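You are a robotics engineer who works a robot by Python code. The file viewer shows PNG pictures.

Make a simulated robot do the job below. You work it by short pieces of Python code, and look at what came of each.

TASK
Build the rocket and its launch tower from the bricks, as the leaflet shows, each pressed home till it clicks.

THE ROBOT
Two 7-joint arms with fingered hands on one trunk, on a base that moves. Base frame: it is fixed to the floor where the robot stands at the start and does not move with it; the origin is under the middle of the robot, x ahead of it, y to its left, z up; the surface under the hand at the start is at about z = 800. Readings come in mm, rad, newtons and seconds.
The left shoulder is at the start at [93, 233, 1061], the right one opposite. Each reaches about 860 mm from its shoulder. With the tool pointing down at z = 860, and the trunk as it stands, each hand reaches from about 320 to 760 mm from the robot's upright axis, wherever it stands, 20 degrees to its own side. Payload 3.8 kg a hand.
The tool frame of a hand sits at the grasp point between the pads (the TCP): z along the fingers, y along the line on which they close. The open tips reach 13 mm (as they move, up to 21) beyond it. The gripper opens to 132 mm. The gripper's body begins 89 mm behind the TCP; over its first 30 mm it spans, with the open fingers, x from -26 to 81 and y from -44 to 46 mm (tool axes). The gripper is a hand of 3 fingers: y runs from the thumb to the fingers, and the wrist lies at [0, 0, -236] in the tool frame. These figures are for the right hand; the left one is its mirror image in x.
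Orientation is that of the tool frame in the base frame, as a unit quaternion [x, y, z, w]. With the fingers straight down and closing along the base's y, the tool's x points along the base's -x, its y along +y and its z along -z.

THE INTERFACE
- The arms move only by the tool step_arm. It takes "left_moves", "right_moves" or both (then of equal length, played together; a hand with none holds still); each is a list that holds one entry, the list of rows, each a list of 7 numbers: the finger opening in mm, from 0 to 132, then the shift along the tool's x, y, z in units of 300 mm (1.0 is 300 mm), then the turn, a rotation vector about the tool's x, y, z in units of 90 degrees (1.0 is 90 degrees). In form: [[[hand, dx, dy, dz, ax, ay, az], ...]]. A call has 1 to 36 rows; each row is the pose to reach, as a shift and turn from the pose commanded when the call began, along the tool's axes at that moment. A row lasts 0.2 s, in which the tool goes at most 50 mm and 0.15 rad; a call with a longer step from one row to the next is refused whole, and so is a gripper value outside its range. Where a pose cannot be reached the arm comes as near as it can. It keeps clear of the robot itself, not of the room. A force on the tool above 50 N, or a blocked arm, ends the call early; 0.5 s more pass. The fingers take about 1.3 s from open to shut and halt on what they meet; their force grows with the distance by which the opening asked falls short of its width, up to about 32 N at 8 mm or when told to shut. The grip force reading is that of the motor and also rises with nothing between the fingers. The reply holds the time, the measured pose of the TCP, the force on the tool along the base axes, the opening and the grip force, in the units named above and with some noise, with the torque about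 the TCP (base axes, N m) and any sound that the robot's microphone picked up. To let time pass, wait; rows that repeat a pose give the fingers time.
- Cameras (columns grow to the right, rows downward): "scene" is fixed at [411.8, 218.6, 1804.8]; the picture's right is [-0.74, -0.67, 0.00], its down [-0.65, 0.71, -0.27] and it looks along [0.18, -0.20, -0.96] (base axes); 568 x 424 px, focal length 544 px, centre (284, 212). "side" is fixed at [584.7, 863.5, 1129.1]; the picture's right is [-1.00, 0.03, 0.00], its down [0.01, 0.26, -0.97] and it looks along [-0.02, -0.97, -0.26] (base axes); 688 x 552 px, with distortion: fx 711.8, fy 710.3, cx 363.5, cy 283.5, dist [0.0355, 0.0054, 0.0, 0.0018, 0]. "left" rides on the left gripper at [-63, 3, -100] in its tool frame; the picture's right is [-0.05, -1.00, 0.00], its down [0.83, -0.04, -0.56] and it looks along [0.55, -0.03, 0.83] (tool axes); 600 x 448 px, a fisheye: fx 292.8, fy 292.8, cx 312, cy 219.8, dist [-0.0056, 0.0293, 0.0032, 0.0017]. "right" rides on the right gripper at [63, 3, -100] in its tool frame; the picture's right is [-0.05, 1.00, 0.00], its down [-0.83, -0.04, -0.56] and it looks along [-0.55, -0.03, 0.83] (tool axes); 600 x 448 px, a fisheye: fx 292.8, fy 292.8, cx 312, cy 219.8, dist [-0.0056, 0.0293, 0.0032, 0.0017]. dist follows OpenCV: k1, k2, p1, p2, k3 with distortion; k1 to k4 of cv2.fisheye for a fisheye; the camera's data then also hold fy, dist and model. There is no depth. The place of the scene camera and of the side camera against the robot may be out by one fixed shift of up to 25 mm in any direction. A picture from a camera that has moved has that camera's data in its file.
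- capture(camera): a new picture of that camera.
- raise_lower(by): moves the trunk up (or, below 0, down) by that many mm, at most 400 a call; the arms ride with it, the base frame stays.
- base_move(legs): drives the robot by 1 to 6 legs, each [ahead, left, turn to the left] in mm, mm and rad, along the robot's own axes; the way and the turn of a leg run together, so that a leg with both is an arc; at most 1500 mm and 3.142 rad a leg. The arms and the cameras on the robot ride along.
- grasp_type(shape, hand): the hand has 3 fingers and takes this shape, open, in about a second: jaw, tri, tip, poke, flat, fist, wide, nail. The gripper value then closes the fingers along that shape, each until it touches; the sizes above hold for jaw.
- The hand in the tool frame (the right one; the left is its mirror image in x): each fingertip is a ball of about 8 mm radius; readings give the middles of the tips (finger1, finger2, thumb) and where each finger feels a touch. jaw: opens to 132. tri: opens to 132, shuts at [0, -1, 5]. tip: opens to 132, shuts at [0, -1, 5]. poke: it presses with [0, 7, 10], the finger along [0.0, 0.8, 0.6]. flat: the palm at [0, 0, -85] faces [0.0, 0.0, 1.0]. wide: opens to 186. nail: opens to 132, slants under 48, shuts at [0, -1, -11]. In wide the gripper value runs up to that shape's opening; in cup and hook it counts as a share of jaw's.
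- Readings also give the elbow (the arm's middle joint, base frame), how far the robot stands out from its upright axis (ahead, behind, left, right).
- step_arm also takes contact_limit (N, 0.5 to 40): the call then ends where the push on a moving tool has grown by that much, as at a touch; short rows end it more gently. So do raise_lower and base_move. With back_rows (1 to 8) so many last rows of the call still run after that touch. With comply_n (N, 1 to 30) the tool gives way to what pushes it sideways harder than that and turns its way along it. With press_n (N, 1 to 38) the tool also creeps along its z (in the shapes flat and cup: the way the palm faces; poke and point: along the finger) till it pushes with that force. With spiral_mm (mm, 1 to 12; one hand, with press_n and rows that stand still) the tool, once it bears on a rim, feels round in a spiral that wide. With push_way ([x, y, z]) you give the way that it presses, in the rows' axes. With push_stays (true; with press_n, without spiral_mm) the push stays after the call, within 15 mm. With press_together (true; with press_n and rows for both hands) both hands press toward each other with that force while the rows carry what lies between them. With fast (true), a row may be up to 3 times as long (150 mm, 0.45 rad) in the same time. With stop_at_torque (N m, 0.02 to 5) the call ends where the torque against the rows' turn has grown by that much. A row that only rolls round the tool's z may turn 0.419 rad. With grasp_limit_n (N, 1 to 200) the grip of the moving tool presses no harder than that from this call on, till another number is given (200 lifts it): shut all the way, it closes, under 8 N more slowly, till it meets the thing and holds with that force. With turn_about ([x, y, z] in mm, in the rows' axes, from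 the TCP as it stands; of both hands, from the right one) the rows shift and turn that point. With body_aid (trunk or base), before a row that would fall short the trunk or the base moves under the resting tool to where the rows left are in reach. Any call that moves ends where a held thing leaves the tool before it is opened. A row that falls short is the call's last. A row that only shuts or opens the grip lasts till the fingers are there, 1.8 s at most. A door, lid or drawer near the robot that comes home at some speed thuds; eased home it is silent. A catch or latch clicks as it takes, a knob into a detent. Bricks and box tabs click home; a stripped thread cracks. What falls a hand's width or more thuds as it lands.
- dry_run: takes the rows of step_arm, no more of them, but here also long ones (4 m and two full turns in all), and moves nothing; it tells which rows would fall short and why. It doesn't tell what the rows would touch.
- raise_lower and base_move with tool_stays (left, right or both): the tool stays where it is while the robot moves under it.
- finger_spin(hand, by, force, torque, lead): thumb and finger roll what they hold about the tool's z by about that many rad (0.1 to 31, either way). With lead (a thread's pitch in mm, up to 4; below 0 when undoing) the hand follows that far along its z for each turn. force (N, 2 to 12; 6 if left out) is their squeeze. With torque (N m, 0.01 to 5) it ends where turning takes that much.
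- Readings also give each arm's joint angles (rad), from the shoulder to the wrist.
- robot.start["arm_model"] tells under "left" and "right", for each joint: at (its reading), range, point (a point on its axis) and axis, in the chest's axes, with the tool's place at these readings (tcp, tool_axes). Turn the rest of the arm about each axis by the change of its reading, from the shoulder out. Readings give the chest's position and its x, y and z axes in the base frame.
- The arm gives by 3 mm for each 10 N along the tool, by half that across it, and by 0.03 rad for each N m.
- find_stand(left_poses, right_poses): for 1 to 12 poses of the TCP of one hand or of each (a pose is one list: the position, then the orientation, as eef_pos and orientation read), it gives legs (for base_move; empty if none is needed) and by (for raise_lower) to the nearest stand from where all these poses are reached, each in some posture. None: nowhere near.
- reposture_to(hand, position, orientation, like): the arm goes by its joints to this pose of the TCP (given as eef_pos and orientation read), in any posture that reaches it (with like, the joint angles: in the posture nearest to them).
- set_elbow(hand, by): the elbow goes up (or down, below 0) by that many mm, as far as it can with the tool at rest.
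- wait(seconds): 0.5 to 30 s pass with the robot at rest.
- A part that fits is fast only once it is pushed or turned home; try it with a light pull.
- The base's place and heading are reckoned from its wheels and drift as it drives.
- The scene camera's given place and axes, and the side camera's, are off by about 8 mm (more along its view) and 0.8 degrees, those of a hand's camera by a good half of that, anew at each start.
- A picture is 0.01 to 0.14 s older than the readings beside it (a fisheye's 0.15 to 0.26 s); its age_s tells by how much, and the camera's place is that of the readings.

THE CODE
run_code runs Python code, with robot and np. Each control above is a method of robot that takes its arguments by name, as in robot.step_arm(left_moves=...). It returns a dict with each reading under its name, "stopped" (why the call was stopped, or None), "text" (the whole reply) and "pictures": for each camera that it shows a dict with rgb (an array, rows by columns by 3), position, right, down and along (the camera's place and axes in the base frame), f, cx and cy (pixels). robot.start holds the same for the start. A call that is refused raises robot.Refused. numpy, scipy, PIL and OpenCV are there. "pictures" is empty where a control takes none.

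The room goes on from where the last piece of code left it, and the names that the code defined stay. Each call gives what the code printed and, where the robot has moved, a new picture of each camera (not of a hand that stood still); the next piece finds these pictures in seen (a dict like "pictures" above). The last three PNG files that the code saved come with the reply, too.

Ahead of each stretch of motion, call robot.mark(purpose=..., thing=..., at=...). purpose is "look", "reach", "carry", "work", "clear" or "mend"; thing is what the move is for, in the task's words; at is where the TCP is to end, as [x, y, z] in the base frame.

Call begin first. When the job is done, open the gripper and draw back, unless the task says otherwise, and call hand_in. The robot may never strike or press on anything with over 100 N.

Request:
begin()

```text
The code runs in /workdir/runs/start0.
clock: 0.0
left_eef_pos: [477.3, 199.8, 1088.5]
left_orientation: [0.0, 1.0, 0.0, -0.001]
left_ft_force: [0.1, 0.3, -0.5]
left_moment: [-0.01, -0.02, -0.04]
left_finger_gap: 131.9
left_grasp_force: 0.0
left_shape: jaw
left_fingertips: [[-12.6, 75.1, 5.2], [11.7, 73.6, 5.8], [-0.1, -74.8, 3.9]]
left_joint angles: [2.347, 1.234, -1.112, 1.635, -1.14, 2.011, -0.503]
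left_elbow: [325.8, 417.4, 1186.2]
right_eef_pos: [355.4, -113.6, 1011.2]
right_orientation: [0.001, 1.0, 0.0, 0.0]
right_ft_force: [0.0, -0.1, -0.3]
right_moment: [0.03, 0.0, -0.03]
right_finger_gap: 132.0
right_grasp_force: 0.0
right_shape: jaw
right_fingertips: [[11.8, 74.0, 5.4], [-11.6, 74.3, 4.9], [0.0, -74.9, 4.5]]
right_joint angles: [2.155, 1.094, -0.874, 2.162, 2.086, -1.874, 0.117]
right_elbow: [363.0, -396.0, 1143.5]
trunk travel left (down, up): [-350.0, 132.0]
robot x, y, heading: [-2.8, -1.6, 0.003]
stands out: [565.0, 280.0, 490.0, 465.0]
chest position: [47.4, -1.1, 1049.3]
chest axes: [[0.874, 0.0, -0.4859], [0.0, 1.0, 0.0], [0.4859, 0.0, 0.874]]
at 0 s; pictures: scene, right, left, side
```

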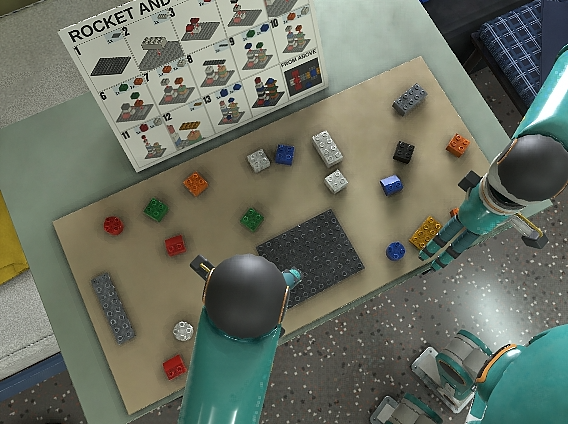

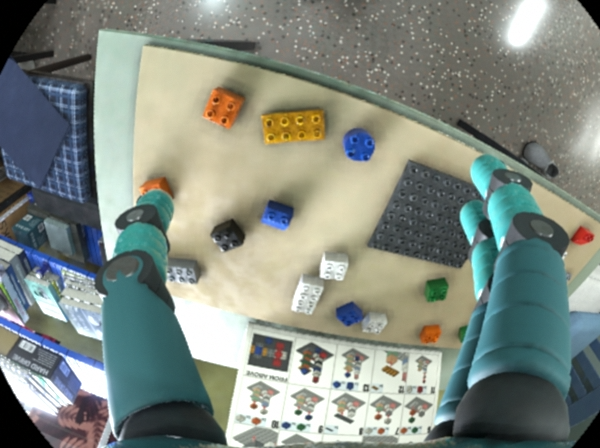

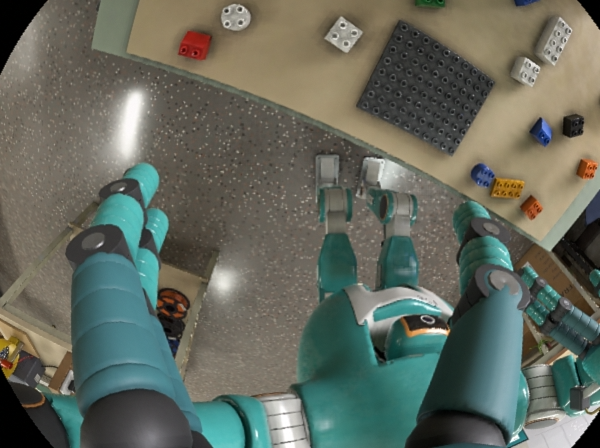

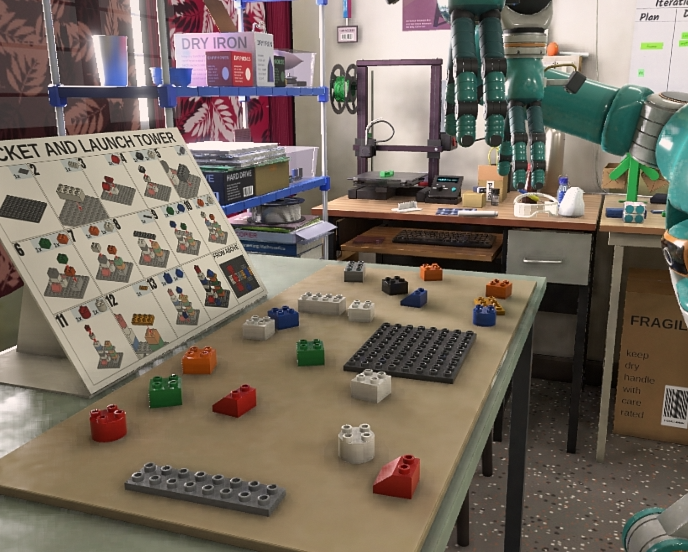

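```python
import cv2, os
from PIL import Image
print(os.getcwd())
S=robot.start
print(S.keys())
for k,v in S['pictures'].items():
    print(k,{a:(b if a!='rgb' else b.shape) for a,b in v.items()})
def up(img,box,s,name):
    x0,y0,x1,y1=box
    im=Image.fromarray(img[y0:y1,x0:x1]).resize((int((x1-x0)*s),int((y1-y0)*s)),Image.LANCZOS)
    im.save(name)
up(S['pictures']['scene']['rgb'],(50,0,340,180),5,'a.png')
up(S['pictures']['side']['rgb'],(0,120,280,400),4,'b.png')
up(S['pictures']['right']['rgb'],(220,310,450,448),6,'c.png')
print(S['arm_model'])
```

```text
/workdir/runs/start0
dict_keys(['stopped', 'text', 'clock', 'left_eef_pos', 'left_orientation', 'left_ft_force', 'left_moment', 'left_finger_gap', 'left_grasp_force', 'left_shape', 'left_fingertips', 'left_joint angles', 'left_elbow', 'right_eef_pos', 'right_orientation', 'right_ft_force', 'right_moment', 'right_finger_gap', 'right_grasp_force', 'right_shape', 'right_fingertips', 'right_joint angles', 'right_elbow', 'trunk travel left (down, up)', 'robot x, y, heading', 'stands out', 'chest position', 'chest axes', 'pictures', 'arm_model'])
scene {'position': array([ 411.8,  218.6, 1804.8]), 'right': array([-0.7393, -0.6734,  0.    ]), 'down': array([-0.6485,  0.712 , -0.2694]), 'along': array([ 0.1814, -0.1992, -0.963 ]), 'f': 543.9, 'cx': 284.0, 'cy': 212.0, 'age_s': 0.107, 'rgb': (424, 568, 3)}
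right {'position': array([ 292.2, -111.1, 1111.6]), 'right': array([ 5.260e-02,  9.986e-01, -7.000e-04]), 'down': array([ 0.8302, -0.0433,  0.5557]), 'along': array([ 0.5549, -0.0298, -0.8314]), 'f': 292.8, 'cx': 312.0, 'cy': 219.8, 'fy': 292.8, 'dist': array([-0.0056,  0.0293,  0.0032,  0.0017]), 'model': 'fisheye', 'age_s': 0.235, 'rgb': (448, 600, 3)}
left {'position': array([ 539.9,  203. , 1190.9]), 'right': array([ 5.080e-02, -9.987e-01, -8.000e-04]), 'down': array([-0.8302, -0.0426,  0.5559]), 'along': array([-0.5553, -0.0275, -0.8312]), 'f': 292.8, 'cx': 312.0, 'cy': 219.8, 'fy': 292.8, 'dist': array([-0.0056,  0.0293,  0.0032,  0.0017]), 'model': 'fisheye', 'age_s': 0.224, 'rgb': (448, 600, 3)}
side {'position': array([ 584.7,  863.5, 1129.1]), 'right': array([-0.9997,  0.0256,  0.    ]), 'down': array([ 0.0067,  0.2601, -0.9655]), 'along': array([-0.0247, -0.9652, -0.2602]), 'f': 711.8, 'cx': 363.5, 'cy': 283.5, 'fy': 710.3, 'dist': array([0.0355, 0.0054, 0.    , 0.0018, 0.    ]), 'model': 'radial', 'age_s': 0.088, 'rgb': (552, 688, 3)}
{'left': {'at': [2.34677, 1.23308, -1.11108, 1.6359, -1.14005, 2.00992, -0.50335], 'range': [[-1.15192, 2.96706], [-0.40143, 2.56563], [-2.56563, 2.56563], [0.03491, 2.51327], [-2.86234, 2.86234], [-2.00713, 2.00713], [-3.00197, 3.00197]], 'point': [[20.0, 173.9, 0.0], [34.6, 232.7, 33.1], [75.7, 295.0, 94.6], [177.6, 418.2, 256.7], [207.2, 360.2, 332.2], [242.6, 199.8, 450.4], [269.3, 199.8, 402.3]], 'axis': [[0.0, -0.9553, -0.2955], [-0.7004, -0.2109, 0.6819], [-0.4249, -0.6444, -0.6358], [0.8821, -0.1371, -0.4506], [-0.1752, 0.7926, -0.584], [0.7656, 0.4826, 0.4254], [-0.4858, 0.0003, 0.8741]], 'slides': [False, False, False, False, False, False, False], 'tcp': [357.4, 199.8, 243.8], 'tool_axes': [[-0.8741, -0.0003, -0.4858],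 [-0.0001, 1.0, -0.0004], [0.4858, -0.0003, -0.8741]]}, 'right': {'at': [2.15618, 1.09432, -0.87441, 2.16246, 2.08584, -1.87396, 0.11694], 'range': [[-1.15192, 2.96706], [-0.40143, 2.56563], [-2.56563, 2.56563], [0.03491, 2.51327], [-2.86234, 2.86234], [-2.00713, 2.00713], [-3.00197, 3.00197]], 'point': [[20.0, -173.9, 0.0], [37.0, -233.6, 30.3], [93.5, -288.4, 86.4], [228.3, -393.9, 236.4], [221.4, -305.0, 281.1], [172.5, -113.1, 323.1], [199.3, -113.1, 275.1]], 'axis': [[0.0, -0.9553, 0.2955], [0.5525, -0.2463, -0.7963], [0.5841, -0.5671, 0.5807], [-0.8052, -0.3152, 0.5022], [-0.2414, 0.9479, 0.2079], [0.868, 0.1151, 0.483], [0.4862, 0.0005, -0.8739]], 'slides': [False, False, False, False, False, False, False], 'tcp': [287.4, -113.0, 116.6], 'tool_axes': [[-0.8738, 0.0015, -0.4862], [0.001, 1.0, 0.0012], [0.4862, 0.0005, -0.8739]]}}
at 0 s; pictures: a.png, b.png, c.png
```

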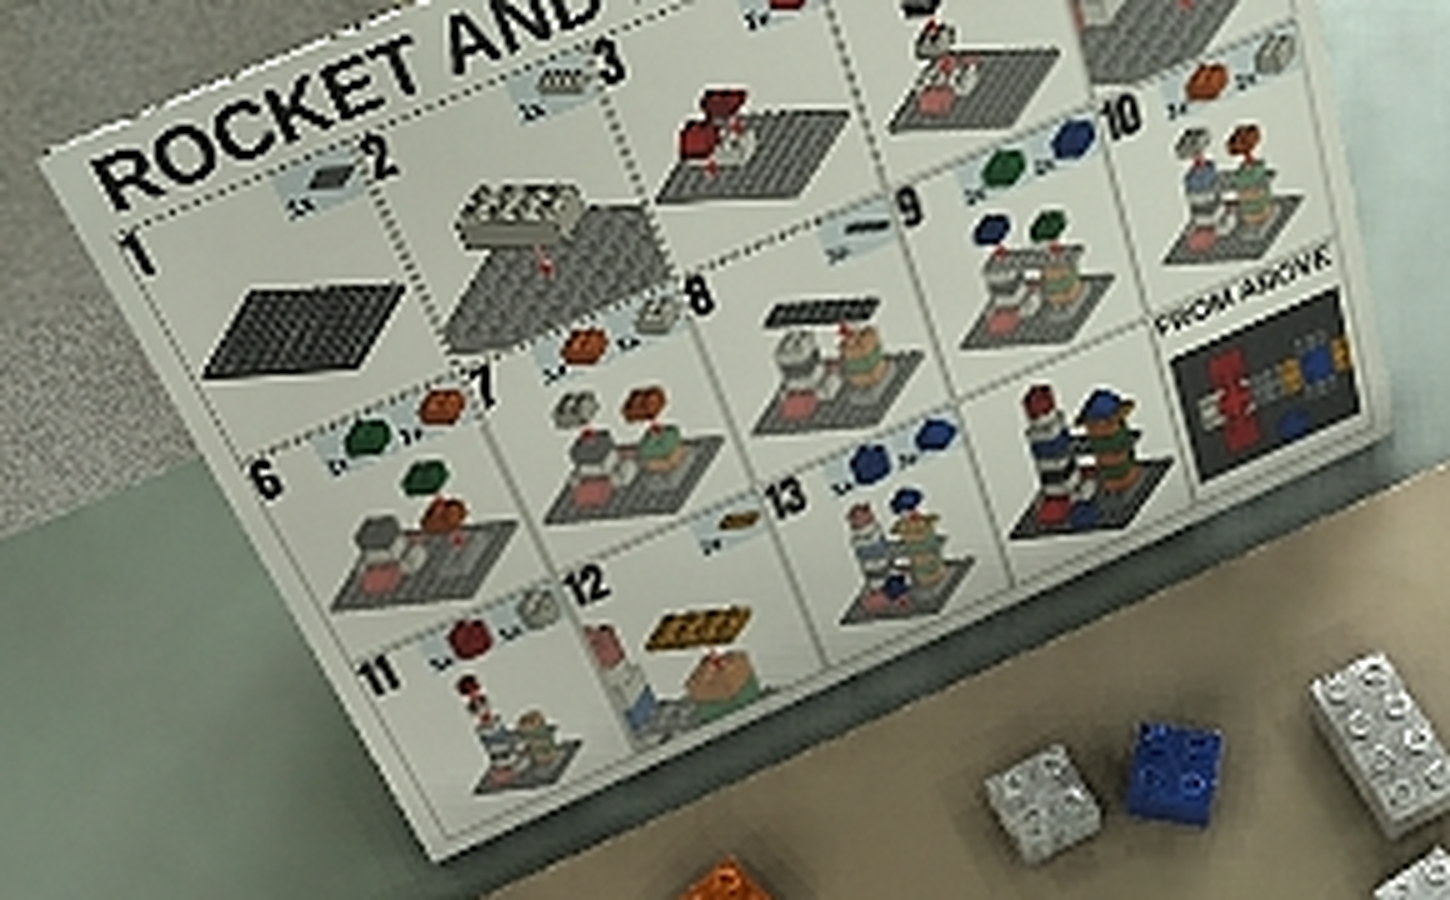

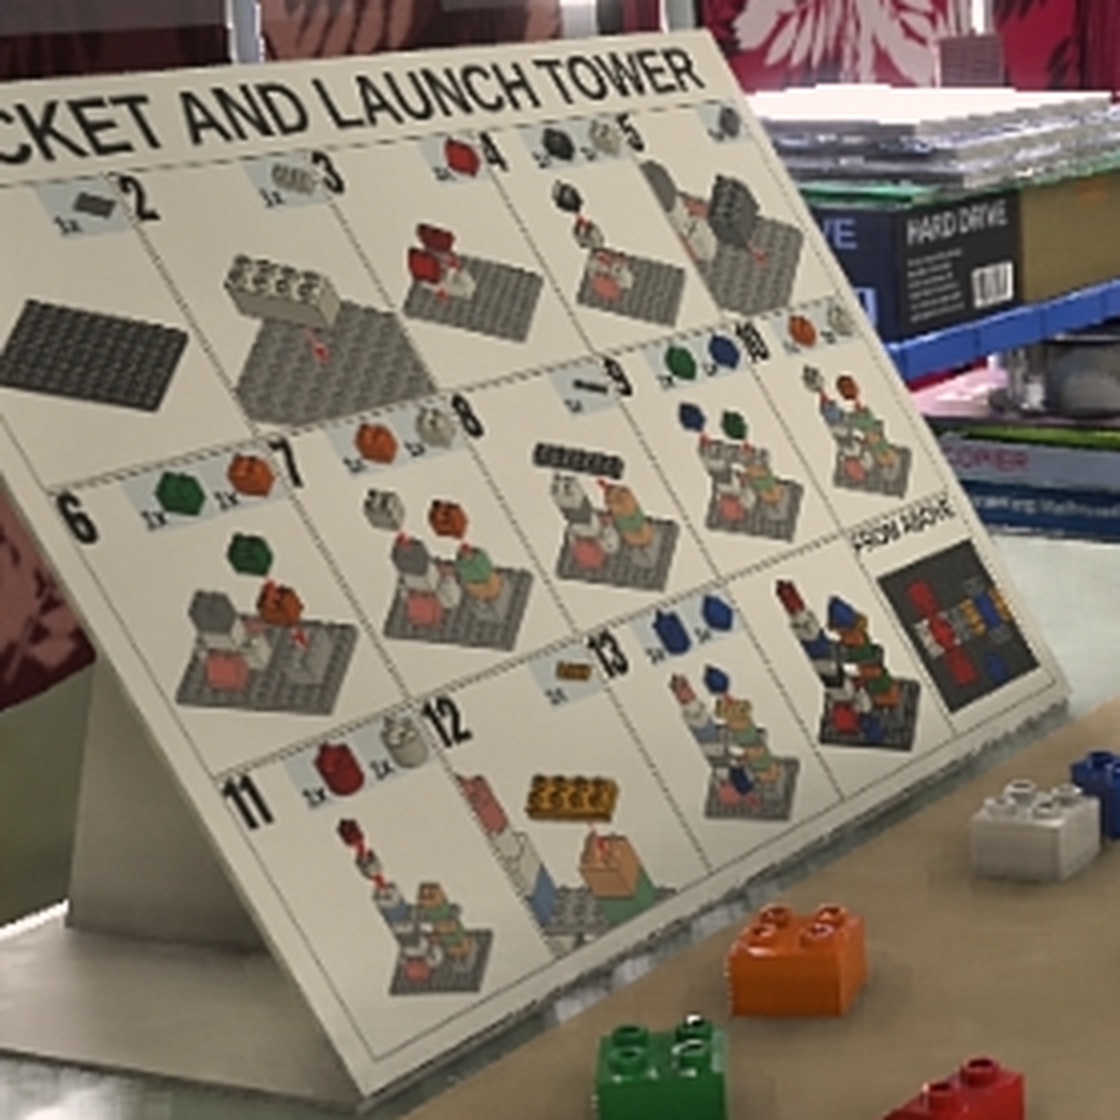

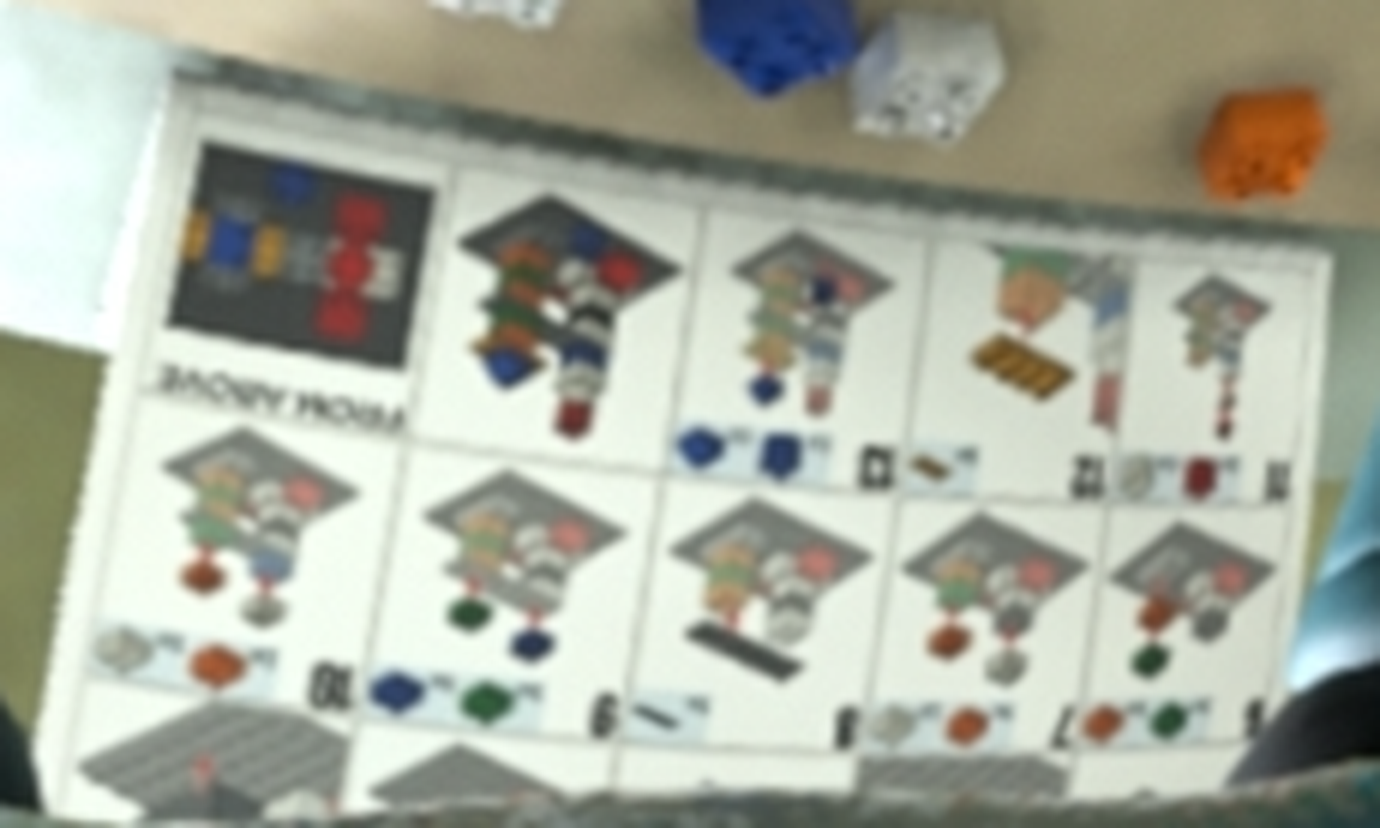

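```python
import time
def cap(cam):
    r=robot.capture(camera=cam)
    return r['pictures'][cam]
def avg(cam,n):
    ps=[cap(cam) for _ in range(n)]
    p=dict(ps[-1]); p['rgbf']=np.mean([q['rgb'].astype(np.float32) for q in ps],0); p['rgb']=np.clip(p['rgbf']+.5,0,255).astype(np.uint8)
    p['all']=[q['rgb'] for q in ps]
    return p
t=time.time()
A={c:avg(c,8) for c in ['scene','side','right','left']}
print(time.time()-t)
def camR(p): return np.array([p['right'],p['down'],p['along']],float)
def proj(p,P):
    P=np.asarray(P,float); sh=P.shape[:-1]; Q=(P.reshape(-1,3)-np.array(p['position']))@camR(p).T
    m=p.get('model'); fx=p['f']; fy=p.get('fy',fx)
    if m=='fisheye':
        r=np.hypot(Q[:,0],Q[:,1])+1e-12; th=np.arctan2(r,Q[:,2]); k=p['dist']
        td=th*(1+k[0]*th**2+k[1]*th**4+k[2]*th**6+k[3]*th**8)
        x=Q[:,0]/r*td; y=Q[:,1]/r*td
    else:
        x=Q[:,0]/Q[:,2]; y=Q[:,1]/Q[:,2]
        if m=='radial':
            k1,k2,p1,p2,k3=p['dist']; r2=x*x+y*y; g=1+k1*r2+k2*r2**2+k3*r2**3
            x,y=x*g+2*p1*x*y+p2*(r2+2*x*x), y*g+p1*(r2+2*y*y)+2*p2*x*y
    return np.stack([fx*x+p['cx'],fy*y+p['cy']],-1).reshape(sh+(2,))
def ray(p,uv):
    uv=np.asarray(uv,float).reshape(-1,2); m=p.get('model'); fx=p['f']; fy=p.get('fy',fx)
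    x=(uv[:,0]-p['cx'])/fx; y=(uv[:,1]-p['cy'])/fy
    if m=='fisheye':
        td=np.hypot(x,y)+1e-12; th=td.copy(); k=p['dist']
        for _ in range(20):
            f=th*(1+k[0]*th**2+k[1]*th**4+k[2]*th**6+k[3]*th**8)-td
            th-=f/(1+3*k[0]*th**2+5*k[1]*th**4+7*k[2]*th**6+9*k[3]*th**8)
        d=np.stack([x/td*np.sin(th),y/td*np.sin(th),np.cos(th)],-1)
    else:
        if m=='radial':
            k1,k2,p1,p2,k3=p['dist']; x0,y0=x.copy(),y.copy()
            for _ in range(20):
                r2=x*x+y*y; g=1+k1*r2+k2*r2**2+k3*r2**3
                x,y=(x0-2*p1*x*y-p2*(r2+2*x*x))/g,(y0-p1*(r2+2*y*y)-2*p2*x*y)/g
        d=np.stack([x,y,np.ones_like(x)],-1); d/=np.linalg.norm(d,axis=1,keepdims=True)
    return d@camR(p)
def hit(p,uv,z):
    d=ray(p,uv); o=np.array(p['position']); t=(z-o[2])/d[:,2]; return o+d*t[:,None]
def plane_view(p,O,U,V,w,h,s,interp=cv2.INTER_CUBIC):
    a,b=np.meshgrid((np.arange(int(w*s))+.5)/s,(np.arange(int(h*s))+.5)/s)
    P=np.array(O,float)+a[...,None]*np.array(U,float)+b[...,None]*np.array(V,float)
    uv=proj(p,P).astype(np.float32)
    return cv2.remap(p['rgb'],uv[...,0],uv[...,1],interp)
def top(p,x0,x1,y0,y1,z,s):
    # picture up = +x, right = -y
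    return plane_view(p,[x1,y1,z],[0,-1,0],[-1,0,0],y1-y0,x1-x0,s)
def save(im,n): Image.fromarray(im).save(n)
save(top(A['scene'],250,850,-400,550,810,1.6),'a.png')
save(top(A['right'],250,850,-400,550,810,1.6),'b.png')
save(top(A['left'],250,850,-400,550,810,1.6),'c.png')
```

```text
22.90948796272278
at 0 s; pictures: a.png, b.png, c.png
```

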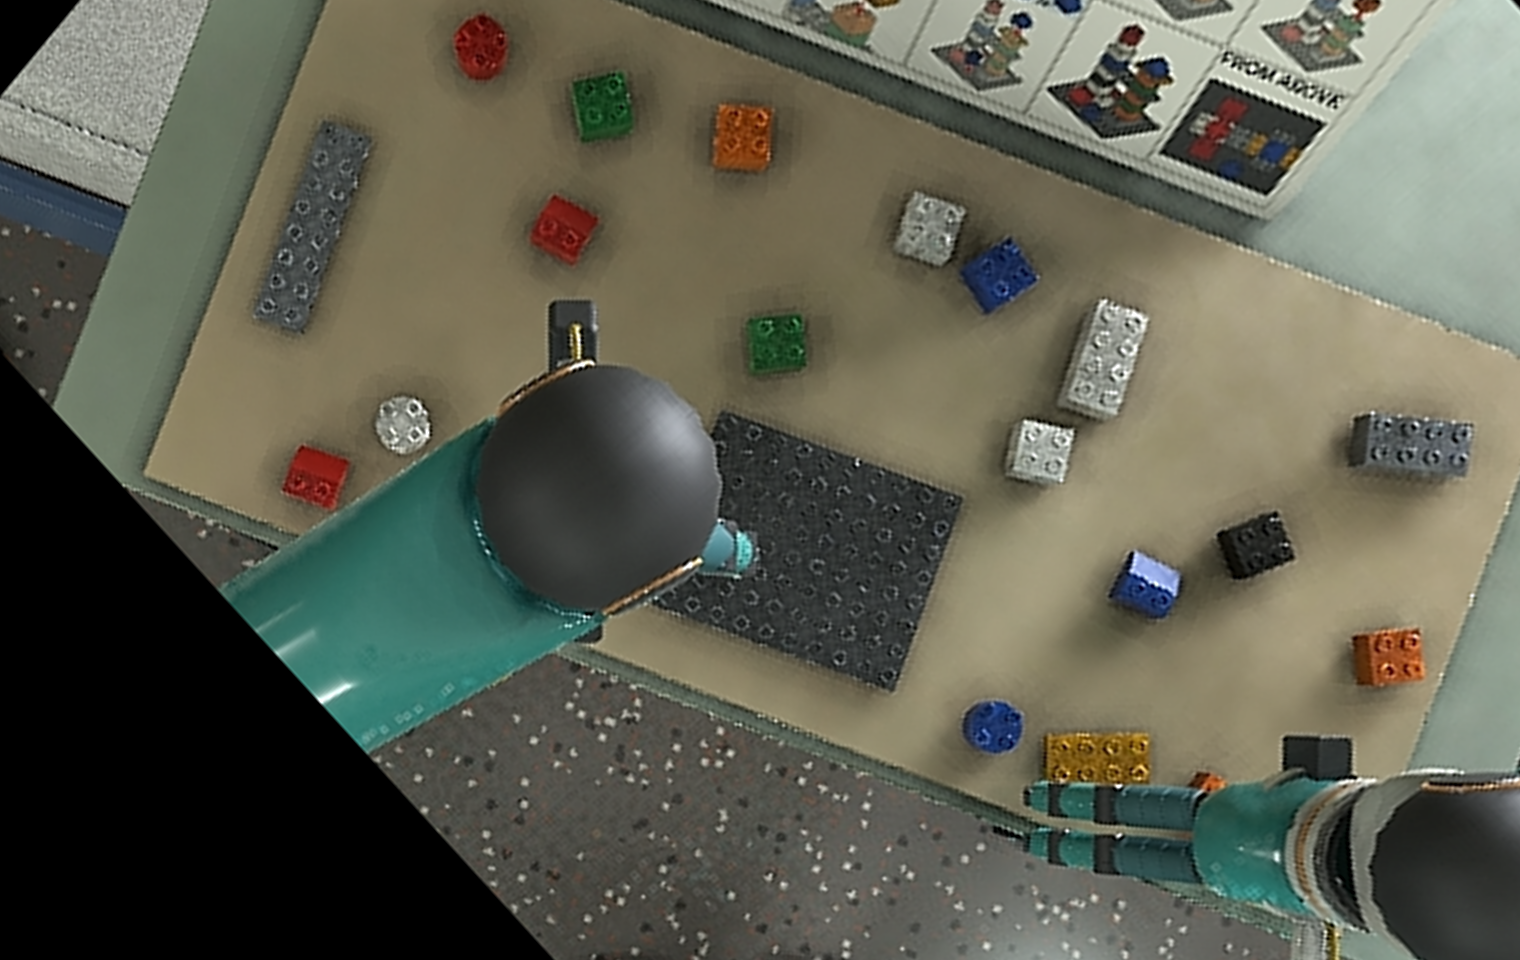

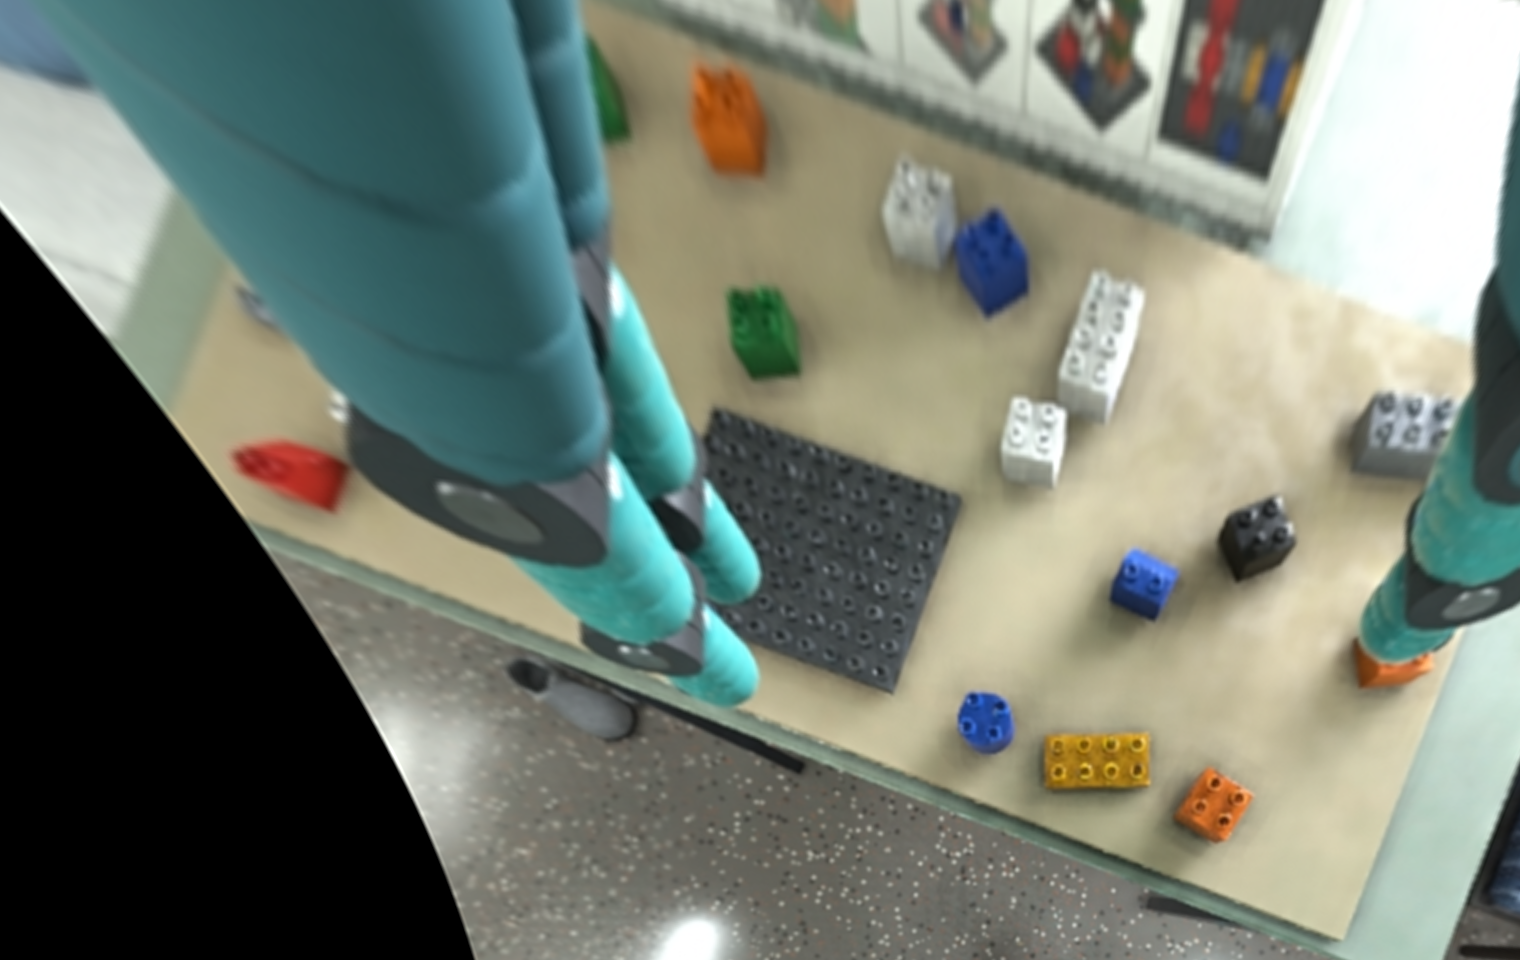

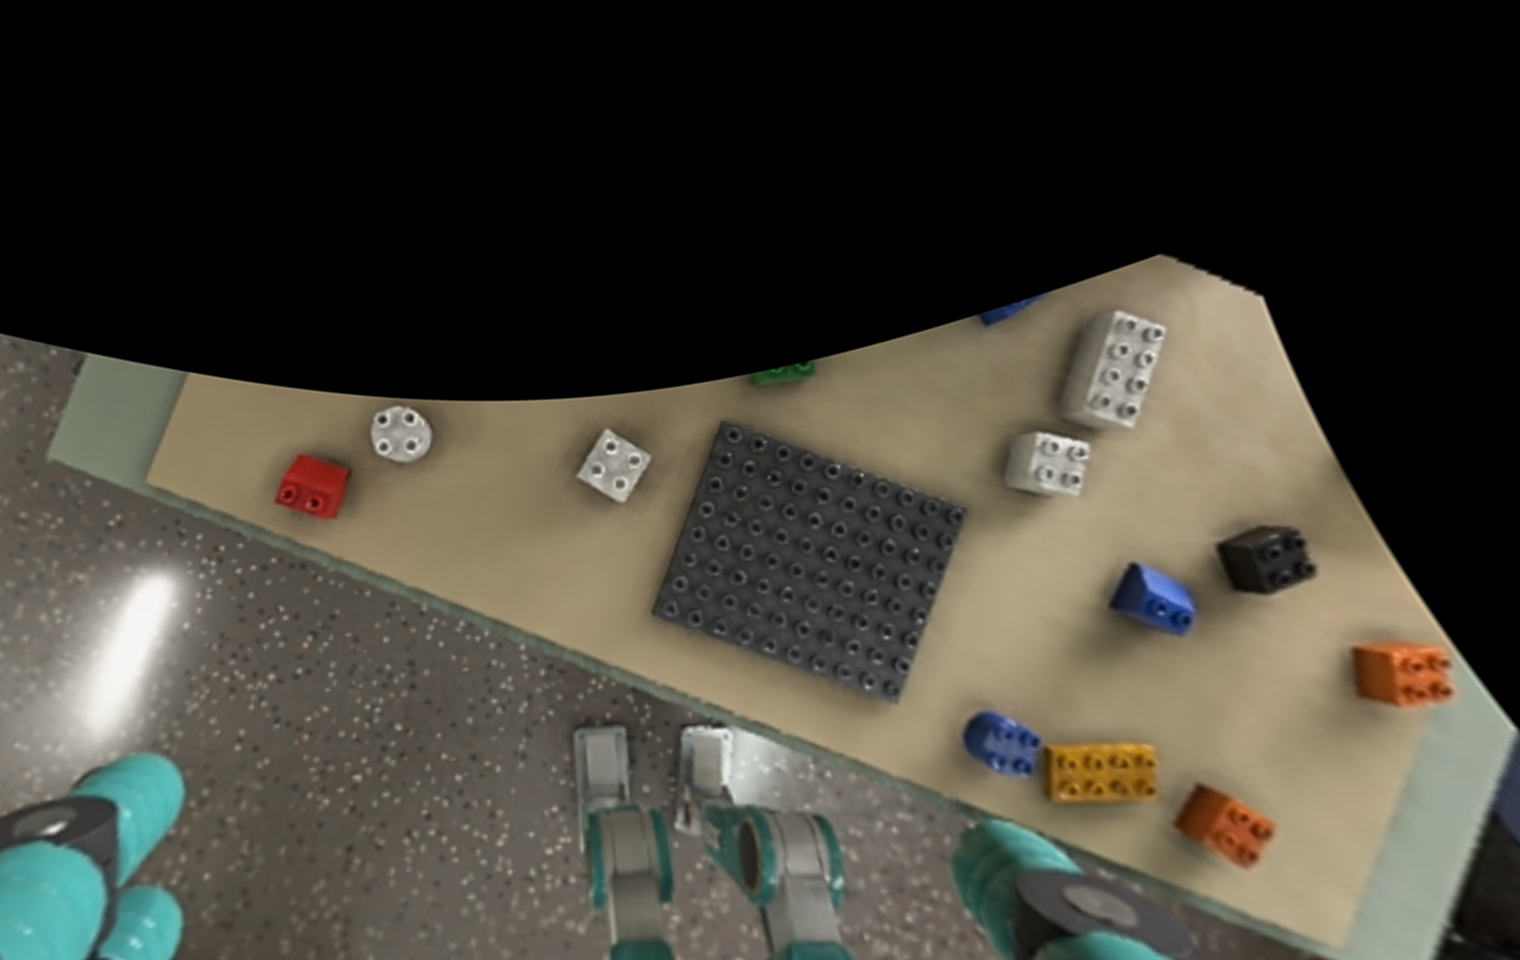

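```python
def tri(ps,uvs):
    Am=np.zeros((3,3));b=np.zeros(3)
    for p,uv in zip(ps,uvs):
        d=ray(p,uv)[0]; M=np.eye(3)-np.outer(d,d); Am+=M; b+=M@np.array(p['position'])
    X=np.linalg.solve(Am,b)
    return X,[np.round(proj(p,X)-uv,1) for p,uv in zip(ps,uvs)]
# corners of leaflet
BL=tri([A['scene'],A['side'],A['right']],[(50+437/5-.5,860/5-.5),(362/4-.5,120+1095/4-.5),(220+1330/6-.5,310+255/6-.5)])
BR=tri([A['scene'],A['side'],A['right']],[(50+1390/5-.5,435/5-.5),(1070/4-.5,120+690/4-.5),(220+180/6-.5,310+82/6-.5)])
print(BL,BR)
BL=BL[0];BR=BR[0]
U=(BR-BL); W=np.linalg.norm(U); U/=W
print(W,U)
# top-left: ray from scene meets plane perpendicular to U through BL
def onplane(p,uv,O,N):
    d=ray(p,uv)[0];o=np.array(p['position']); return o+d*((O-o)@N)/(d@N)
TR=onplane(A['side'],(710/4-.5,120+28/4-.5),BR,U)
TL=onplane(A['scene'],(50+40/5-.5,157/5-.5),BL,U)
print(TL,TR,TL-BL,TR-BR)
```

```text
(array([861.65354   , 143.89173075, 811.64294915]), [array([1.3, 0.5]), array([-0.5,  2.5]), array([0.1, 1.7])]) (array([ 709.95236736, -242.56874506,  813.15218105]), [array([ 1. , -0.3]), array([1.2, 2.8]), array([0.4, 2.9])])
415.1713175640346 [-0.36539415 -0.9308458   0.0036352 ]
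[1011.37354164   86.09955504 1062.30561683] [ 849.6658399  -296.38701533 1075.5792374 ] [149.72000164 -57.79217571 250.66266768] [139.71347255 -53.81827027 262.42705635]
at 0 s; pictures: none, as the robot has not moved
```

```python
def rect_by(p,c,s=3.6,W=420,H=297):
    # c: corners TL,TR,BR,BL in pixels ; homography in undistorted rays
    d=ray(p,c)@camR(p).T; n=d[:,:2]/d[:,2:]
    Hm=cv2.getPerspectiveTransform(np.float32([[0,0],[W,0],[W,H],[0,H]]),np.float32(n))
    a,b=np.meshgrid((np.arange(int(W*s))+.5)/s,(np.arange(int(H*s))+.5)/s)
    q=np.stack([a,b,np.ones_like(a)],-1)@Hm.T
    q=q/q[...,2:]
    uv=proj(p,np.array(p['position'])+100*q@camR(p)).astype(np.float32)
    return cv2.remap(p['rgb'],uv[...,0],uv[...,1],cv2.INTER_LANCZOS4)
V=((TL-BL)+(TR-BR))/2; Hh=np.linalg.norm(V); V/=Hh
print(Hh,V)
for c,n in (('scene','a.png'),('side','b.png'),('right','c.png')):
    save(plane_view(A[c],BL+V*305-U*5,U,-V,430,310,3.7,cv2.INTER_LANCZOS4),n)
```

```text
299.78729648550876 [ 0.48273139 -0.18614939  0.85575628]
at 0 s; pictures: a.png, b.png, c.png
```

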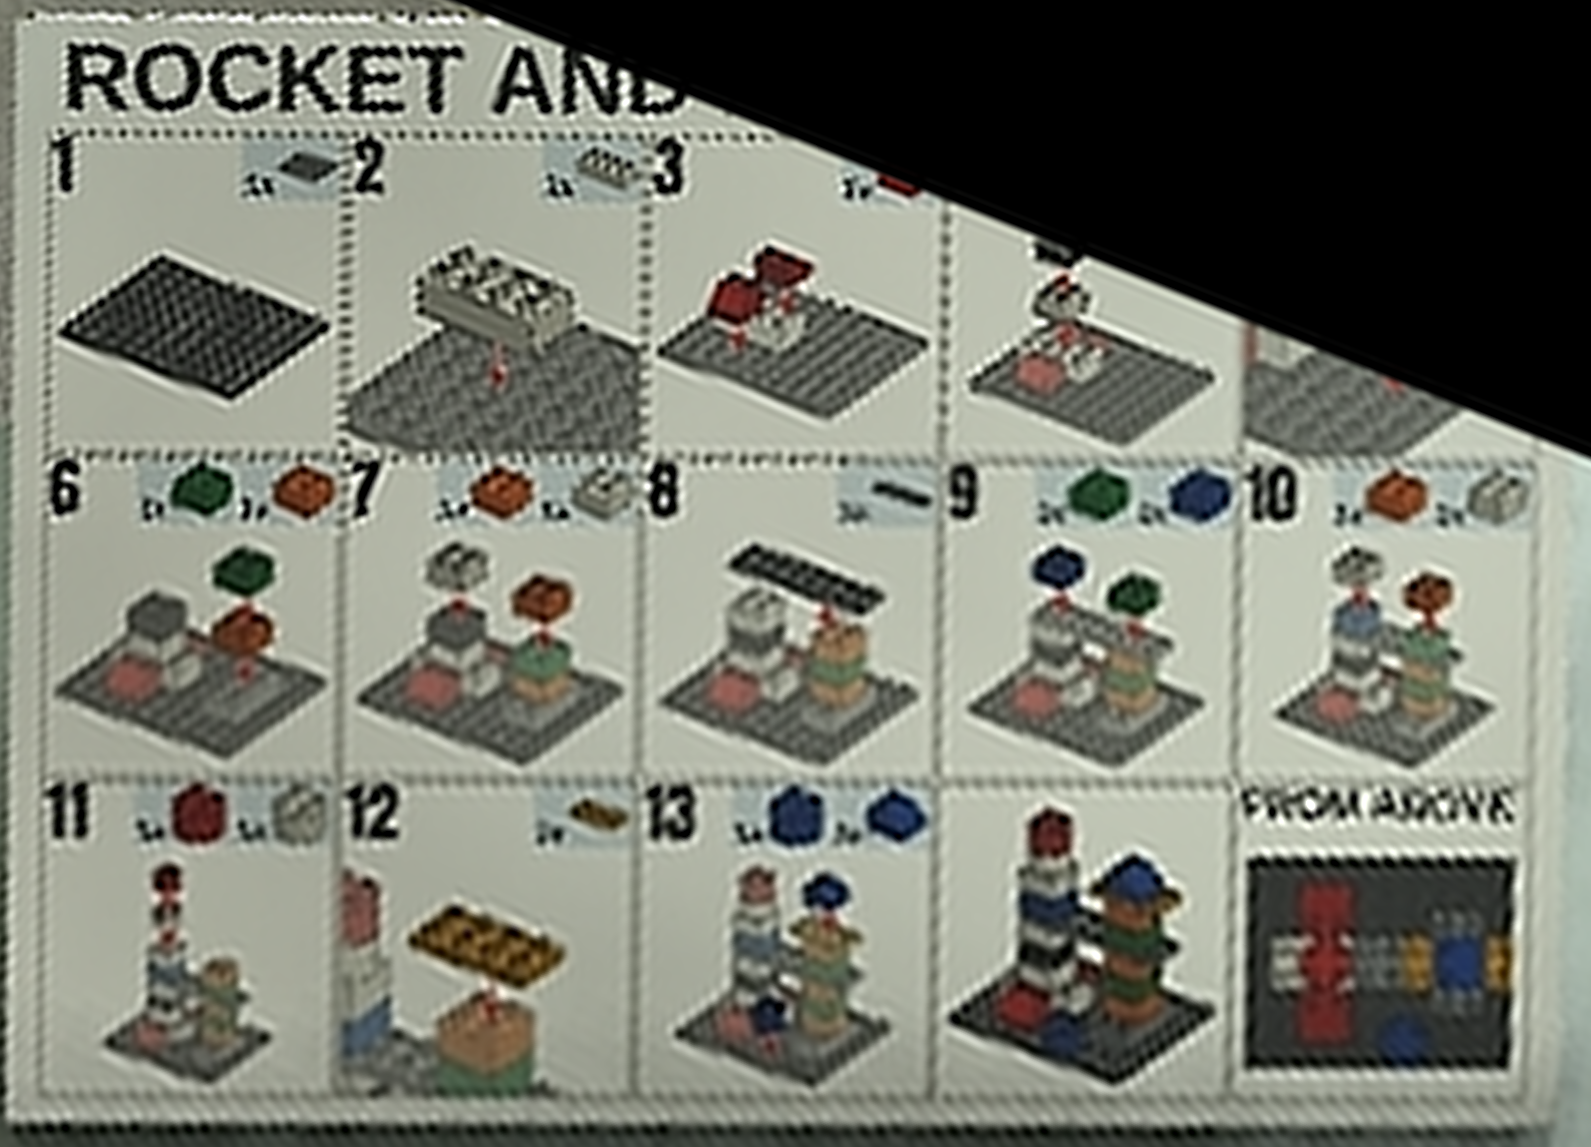

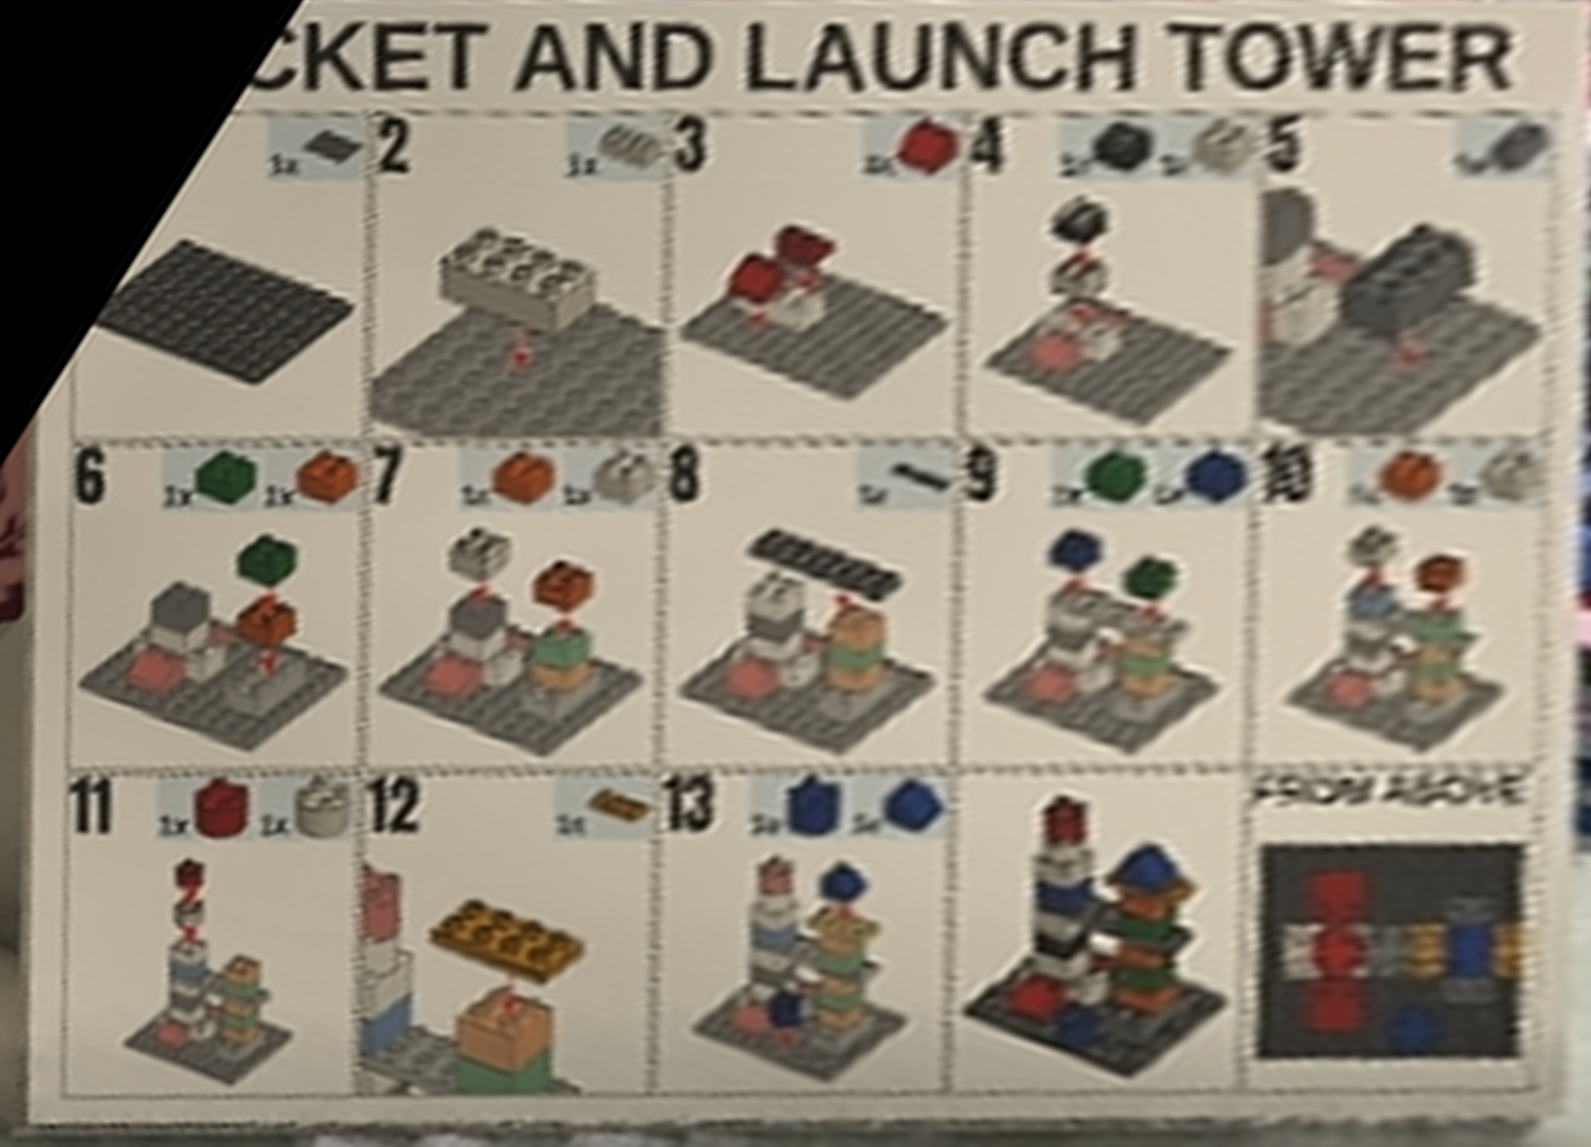

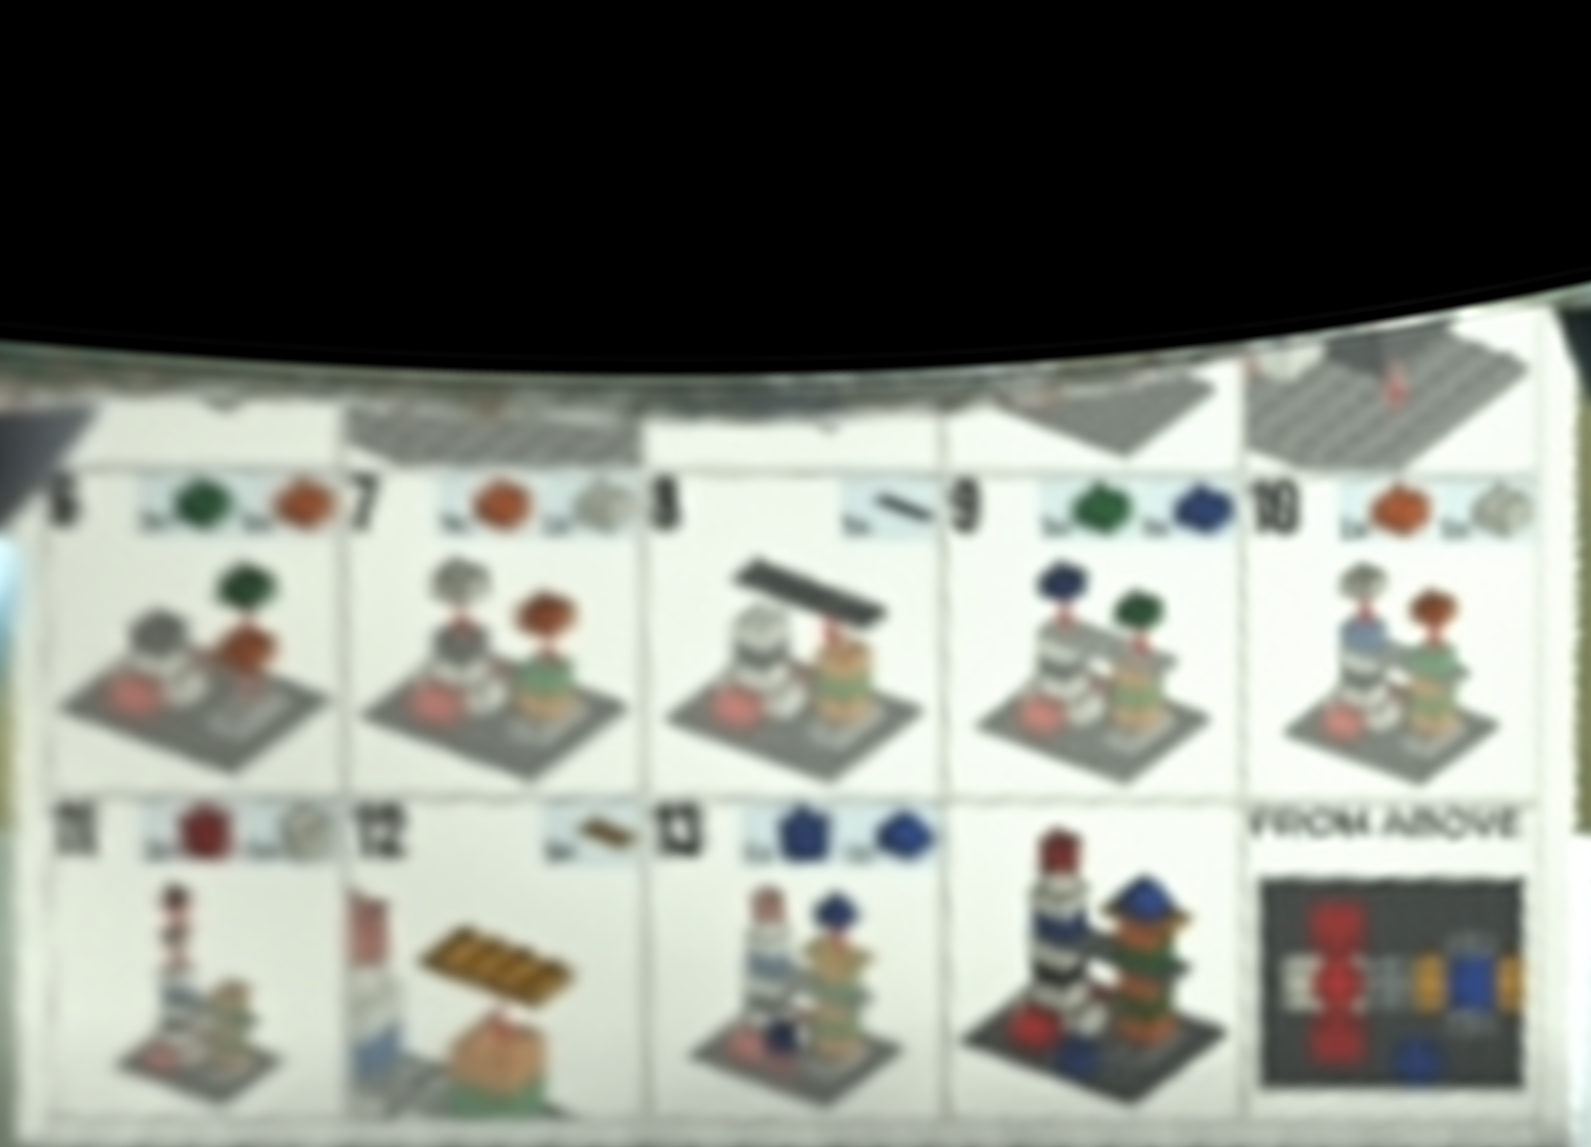

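```python
up(A['left']['rgb'],(0,100,600,448),2.6,'a.png')
save(top(A['left'],-900,700,-700,1500,0,0.7),'b.png')
up(A['side']['rgb'],(420,0,688,260),4.5,'c.png')
for z in (0,300,500,700,900):
    print(z,np.round(hit(A['left'],[(218,252),(190,335),(150,262),(85,205),(0,310)],z)[:,:2]).tolist())
print(np.round(hit(A['left'],[(327,157),(372,159)],20)))
def Rpsi(psi,tilt=0):
    from scipy.spatial.transform import Rotation as Rot
    c,s=np.cos(np.radians(psi)),np.sin(np.radians(psi))
    R=np.array([[-c,-s,0],[-s,c,0],[0,0,-1.]]).T
    return R@Rot.from_rotvec([0,np.radians(tilt),0]).as_matrix()
from scipy.spatial.transform import Rotation as Rot
def pose(p,psi,tilt=0): return [float(v) for v in p]+[float(v) for v in Rot.from_matrix(Rpsi(psi,tilt)).as_quat()]
L=[pose([819,250,830],-19),pose([782,173,830],0),pose([764,86,830],0),pose([708,355,825],-19),pose([551,352,830],-19),pose([514,76,990],-19),pose([514,76,830],-19)]
R_=[pose([706,-30,830],-19),pose([572,-331,830],-19),pose([347,-209,830],-19),pose([396,-71,830],-19),pose([514,76,990],-19),pose([514,76,830],-19)]
print(robot.find_stand(left_poses=L,right_poses=R_)['text'])
```

```text
0 [[-496.0, 671.0], [-1386.0, 1061.0], [-620.0, 1146.0], [-220.0, 1501.0], [-1763.0, 3872.0]]
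300 [[-235.0, 553.0], [-901.0, 845.0], [-328.0, 908.0], [-28.0, 1174.0], [-1183.0, 2948.0]]
500 [[-61.0, 474.0], [-578.0, 701.0], [-133.0, 750.0], [99.0, 956.0], [-796.0, 2331.0]]
700 [[113.0, 396.0], [-254.0, 557.0], [62.0, 592.0], [227.0, 738.0], [-409.0, 1715.0]]
900 [[287.0, 317.0], [69.0, 413.0], [257.0, 433.0], [354.0, 520.0], [-23.0, 1099.0]]
[[ 83. 117.  20.]
 [ 88. -79.  20.]]
legs: [[225.0, 225.0, 0.0], [0.0, 0.0, -0.524]]
by: -200.0
at 0 s; pictures: scene, side, a.png, b.png, c.png
```

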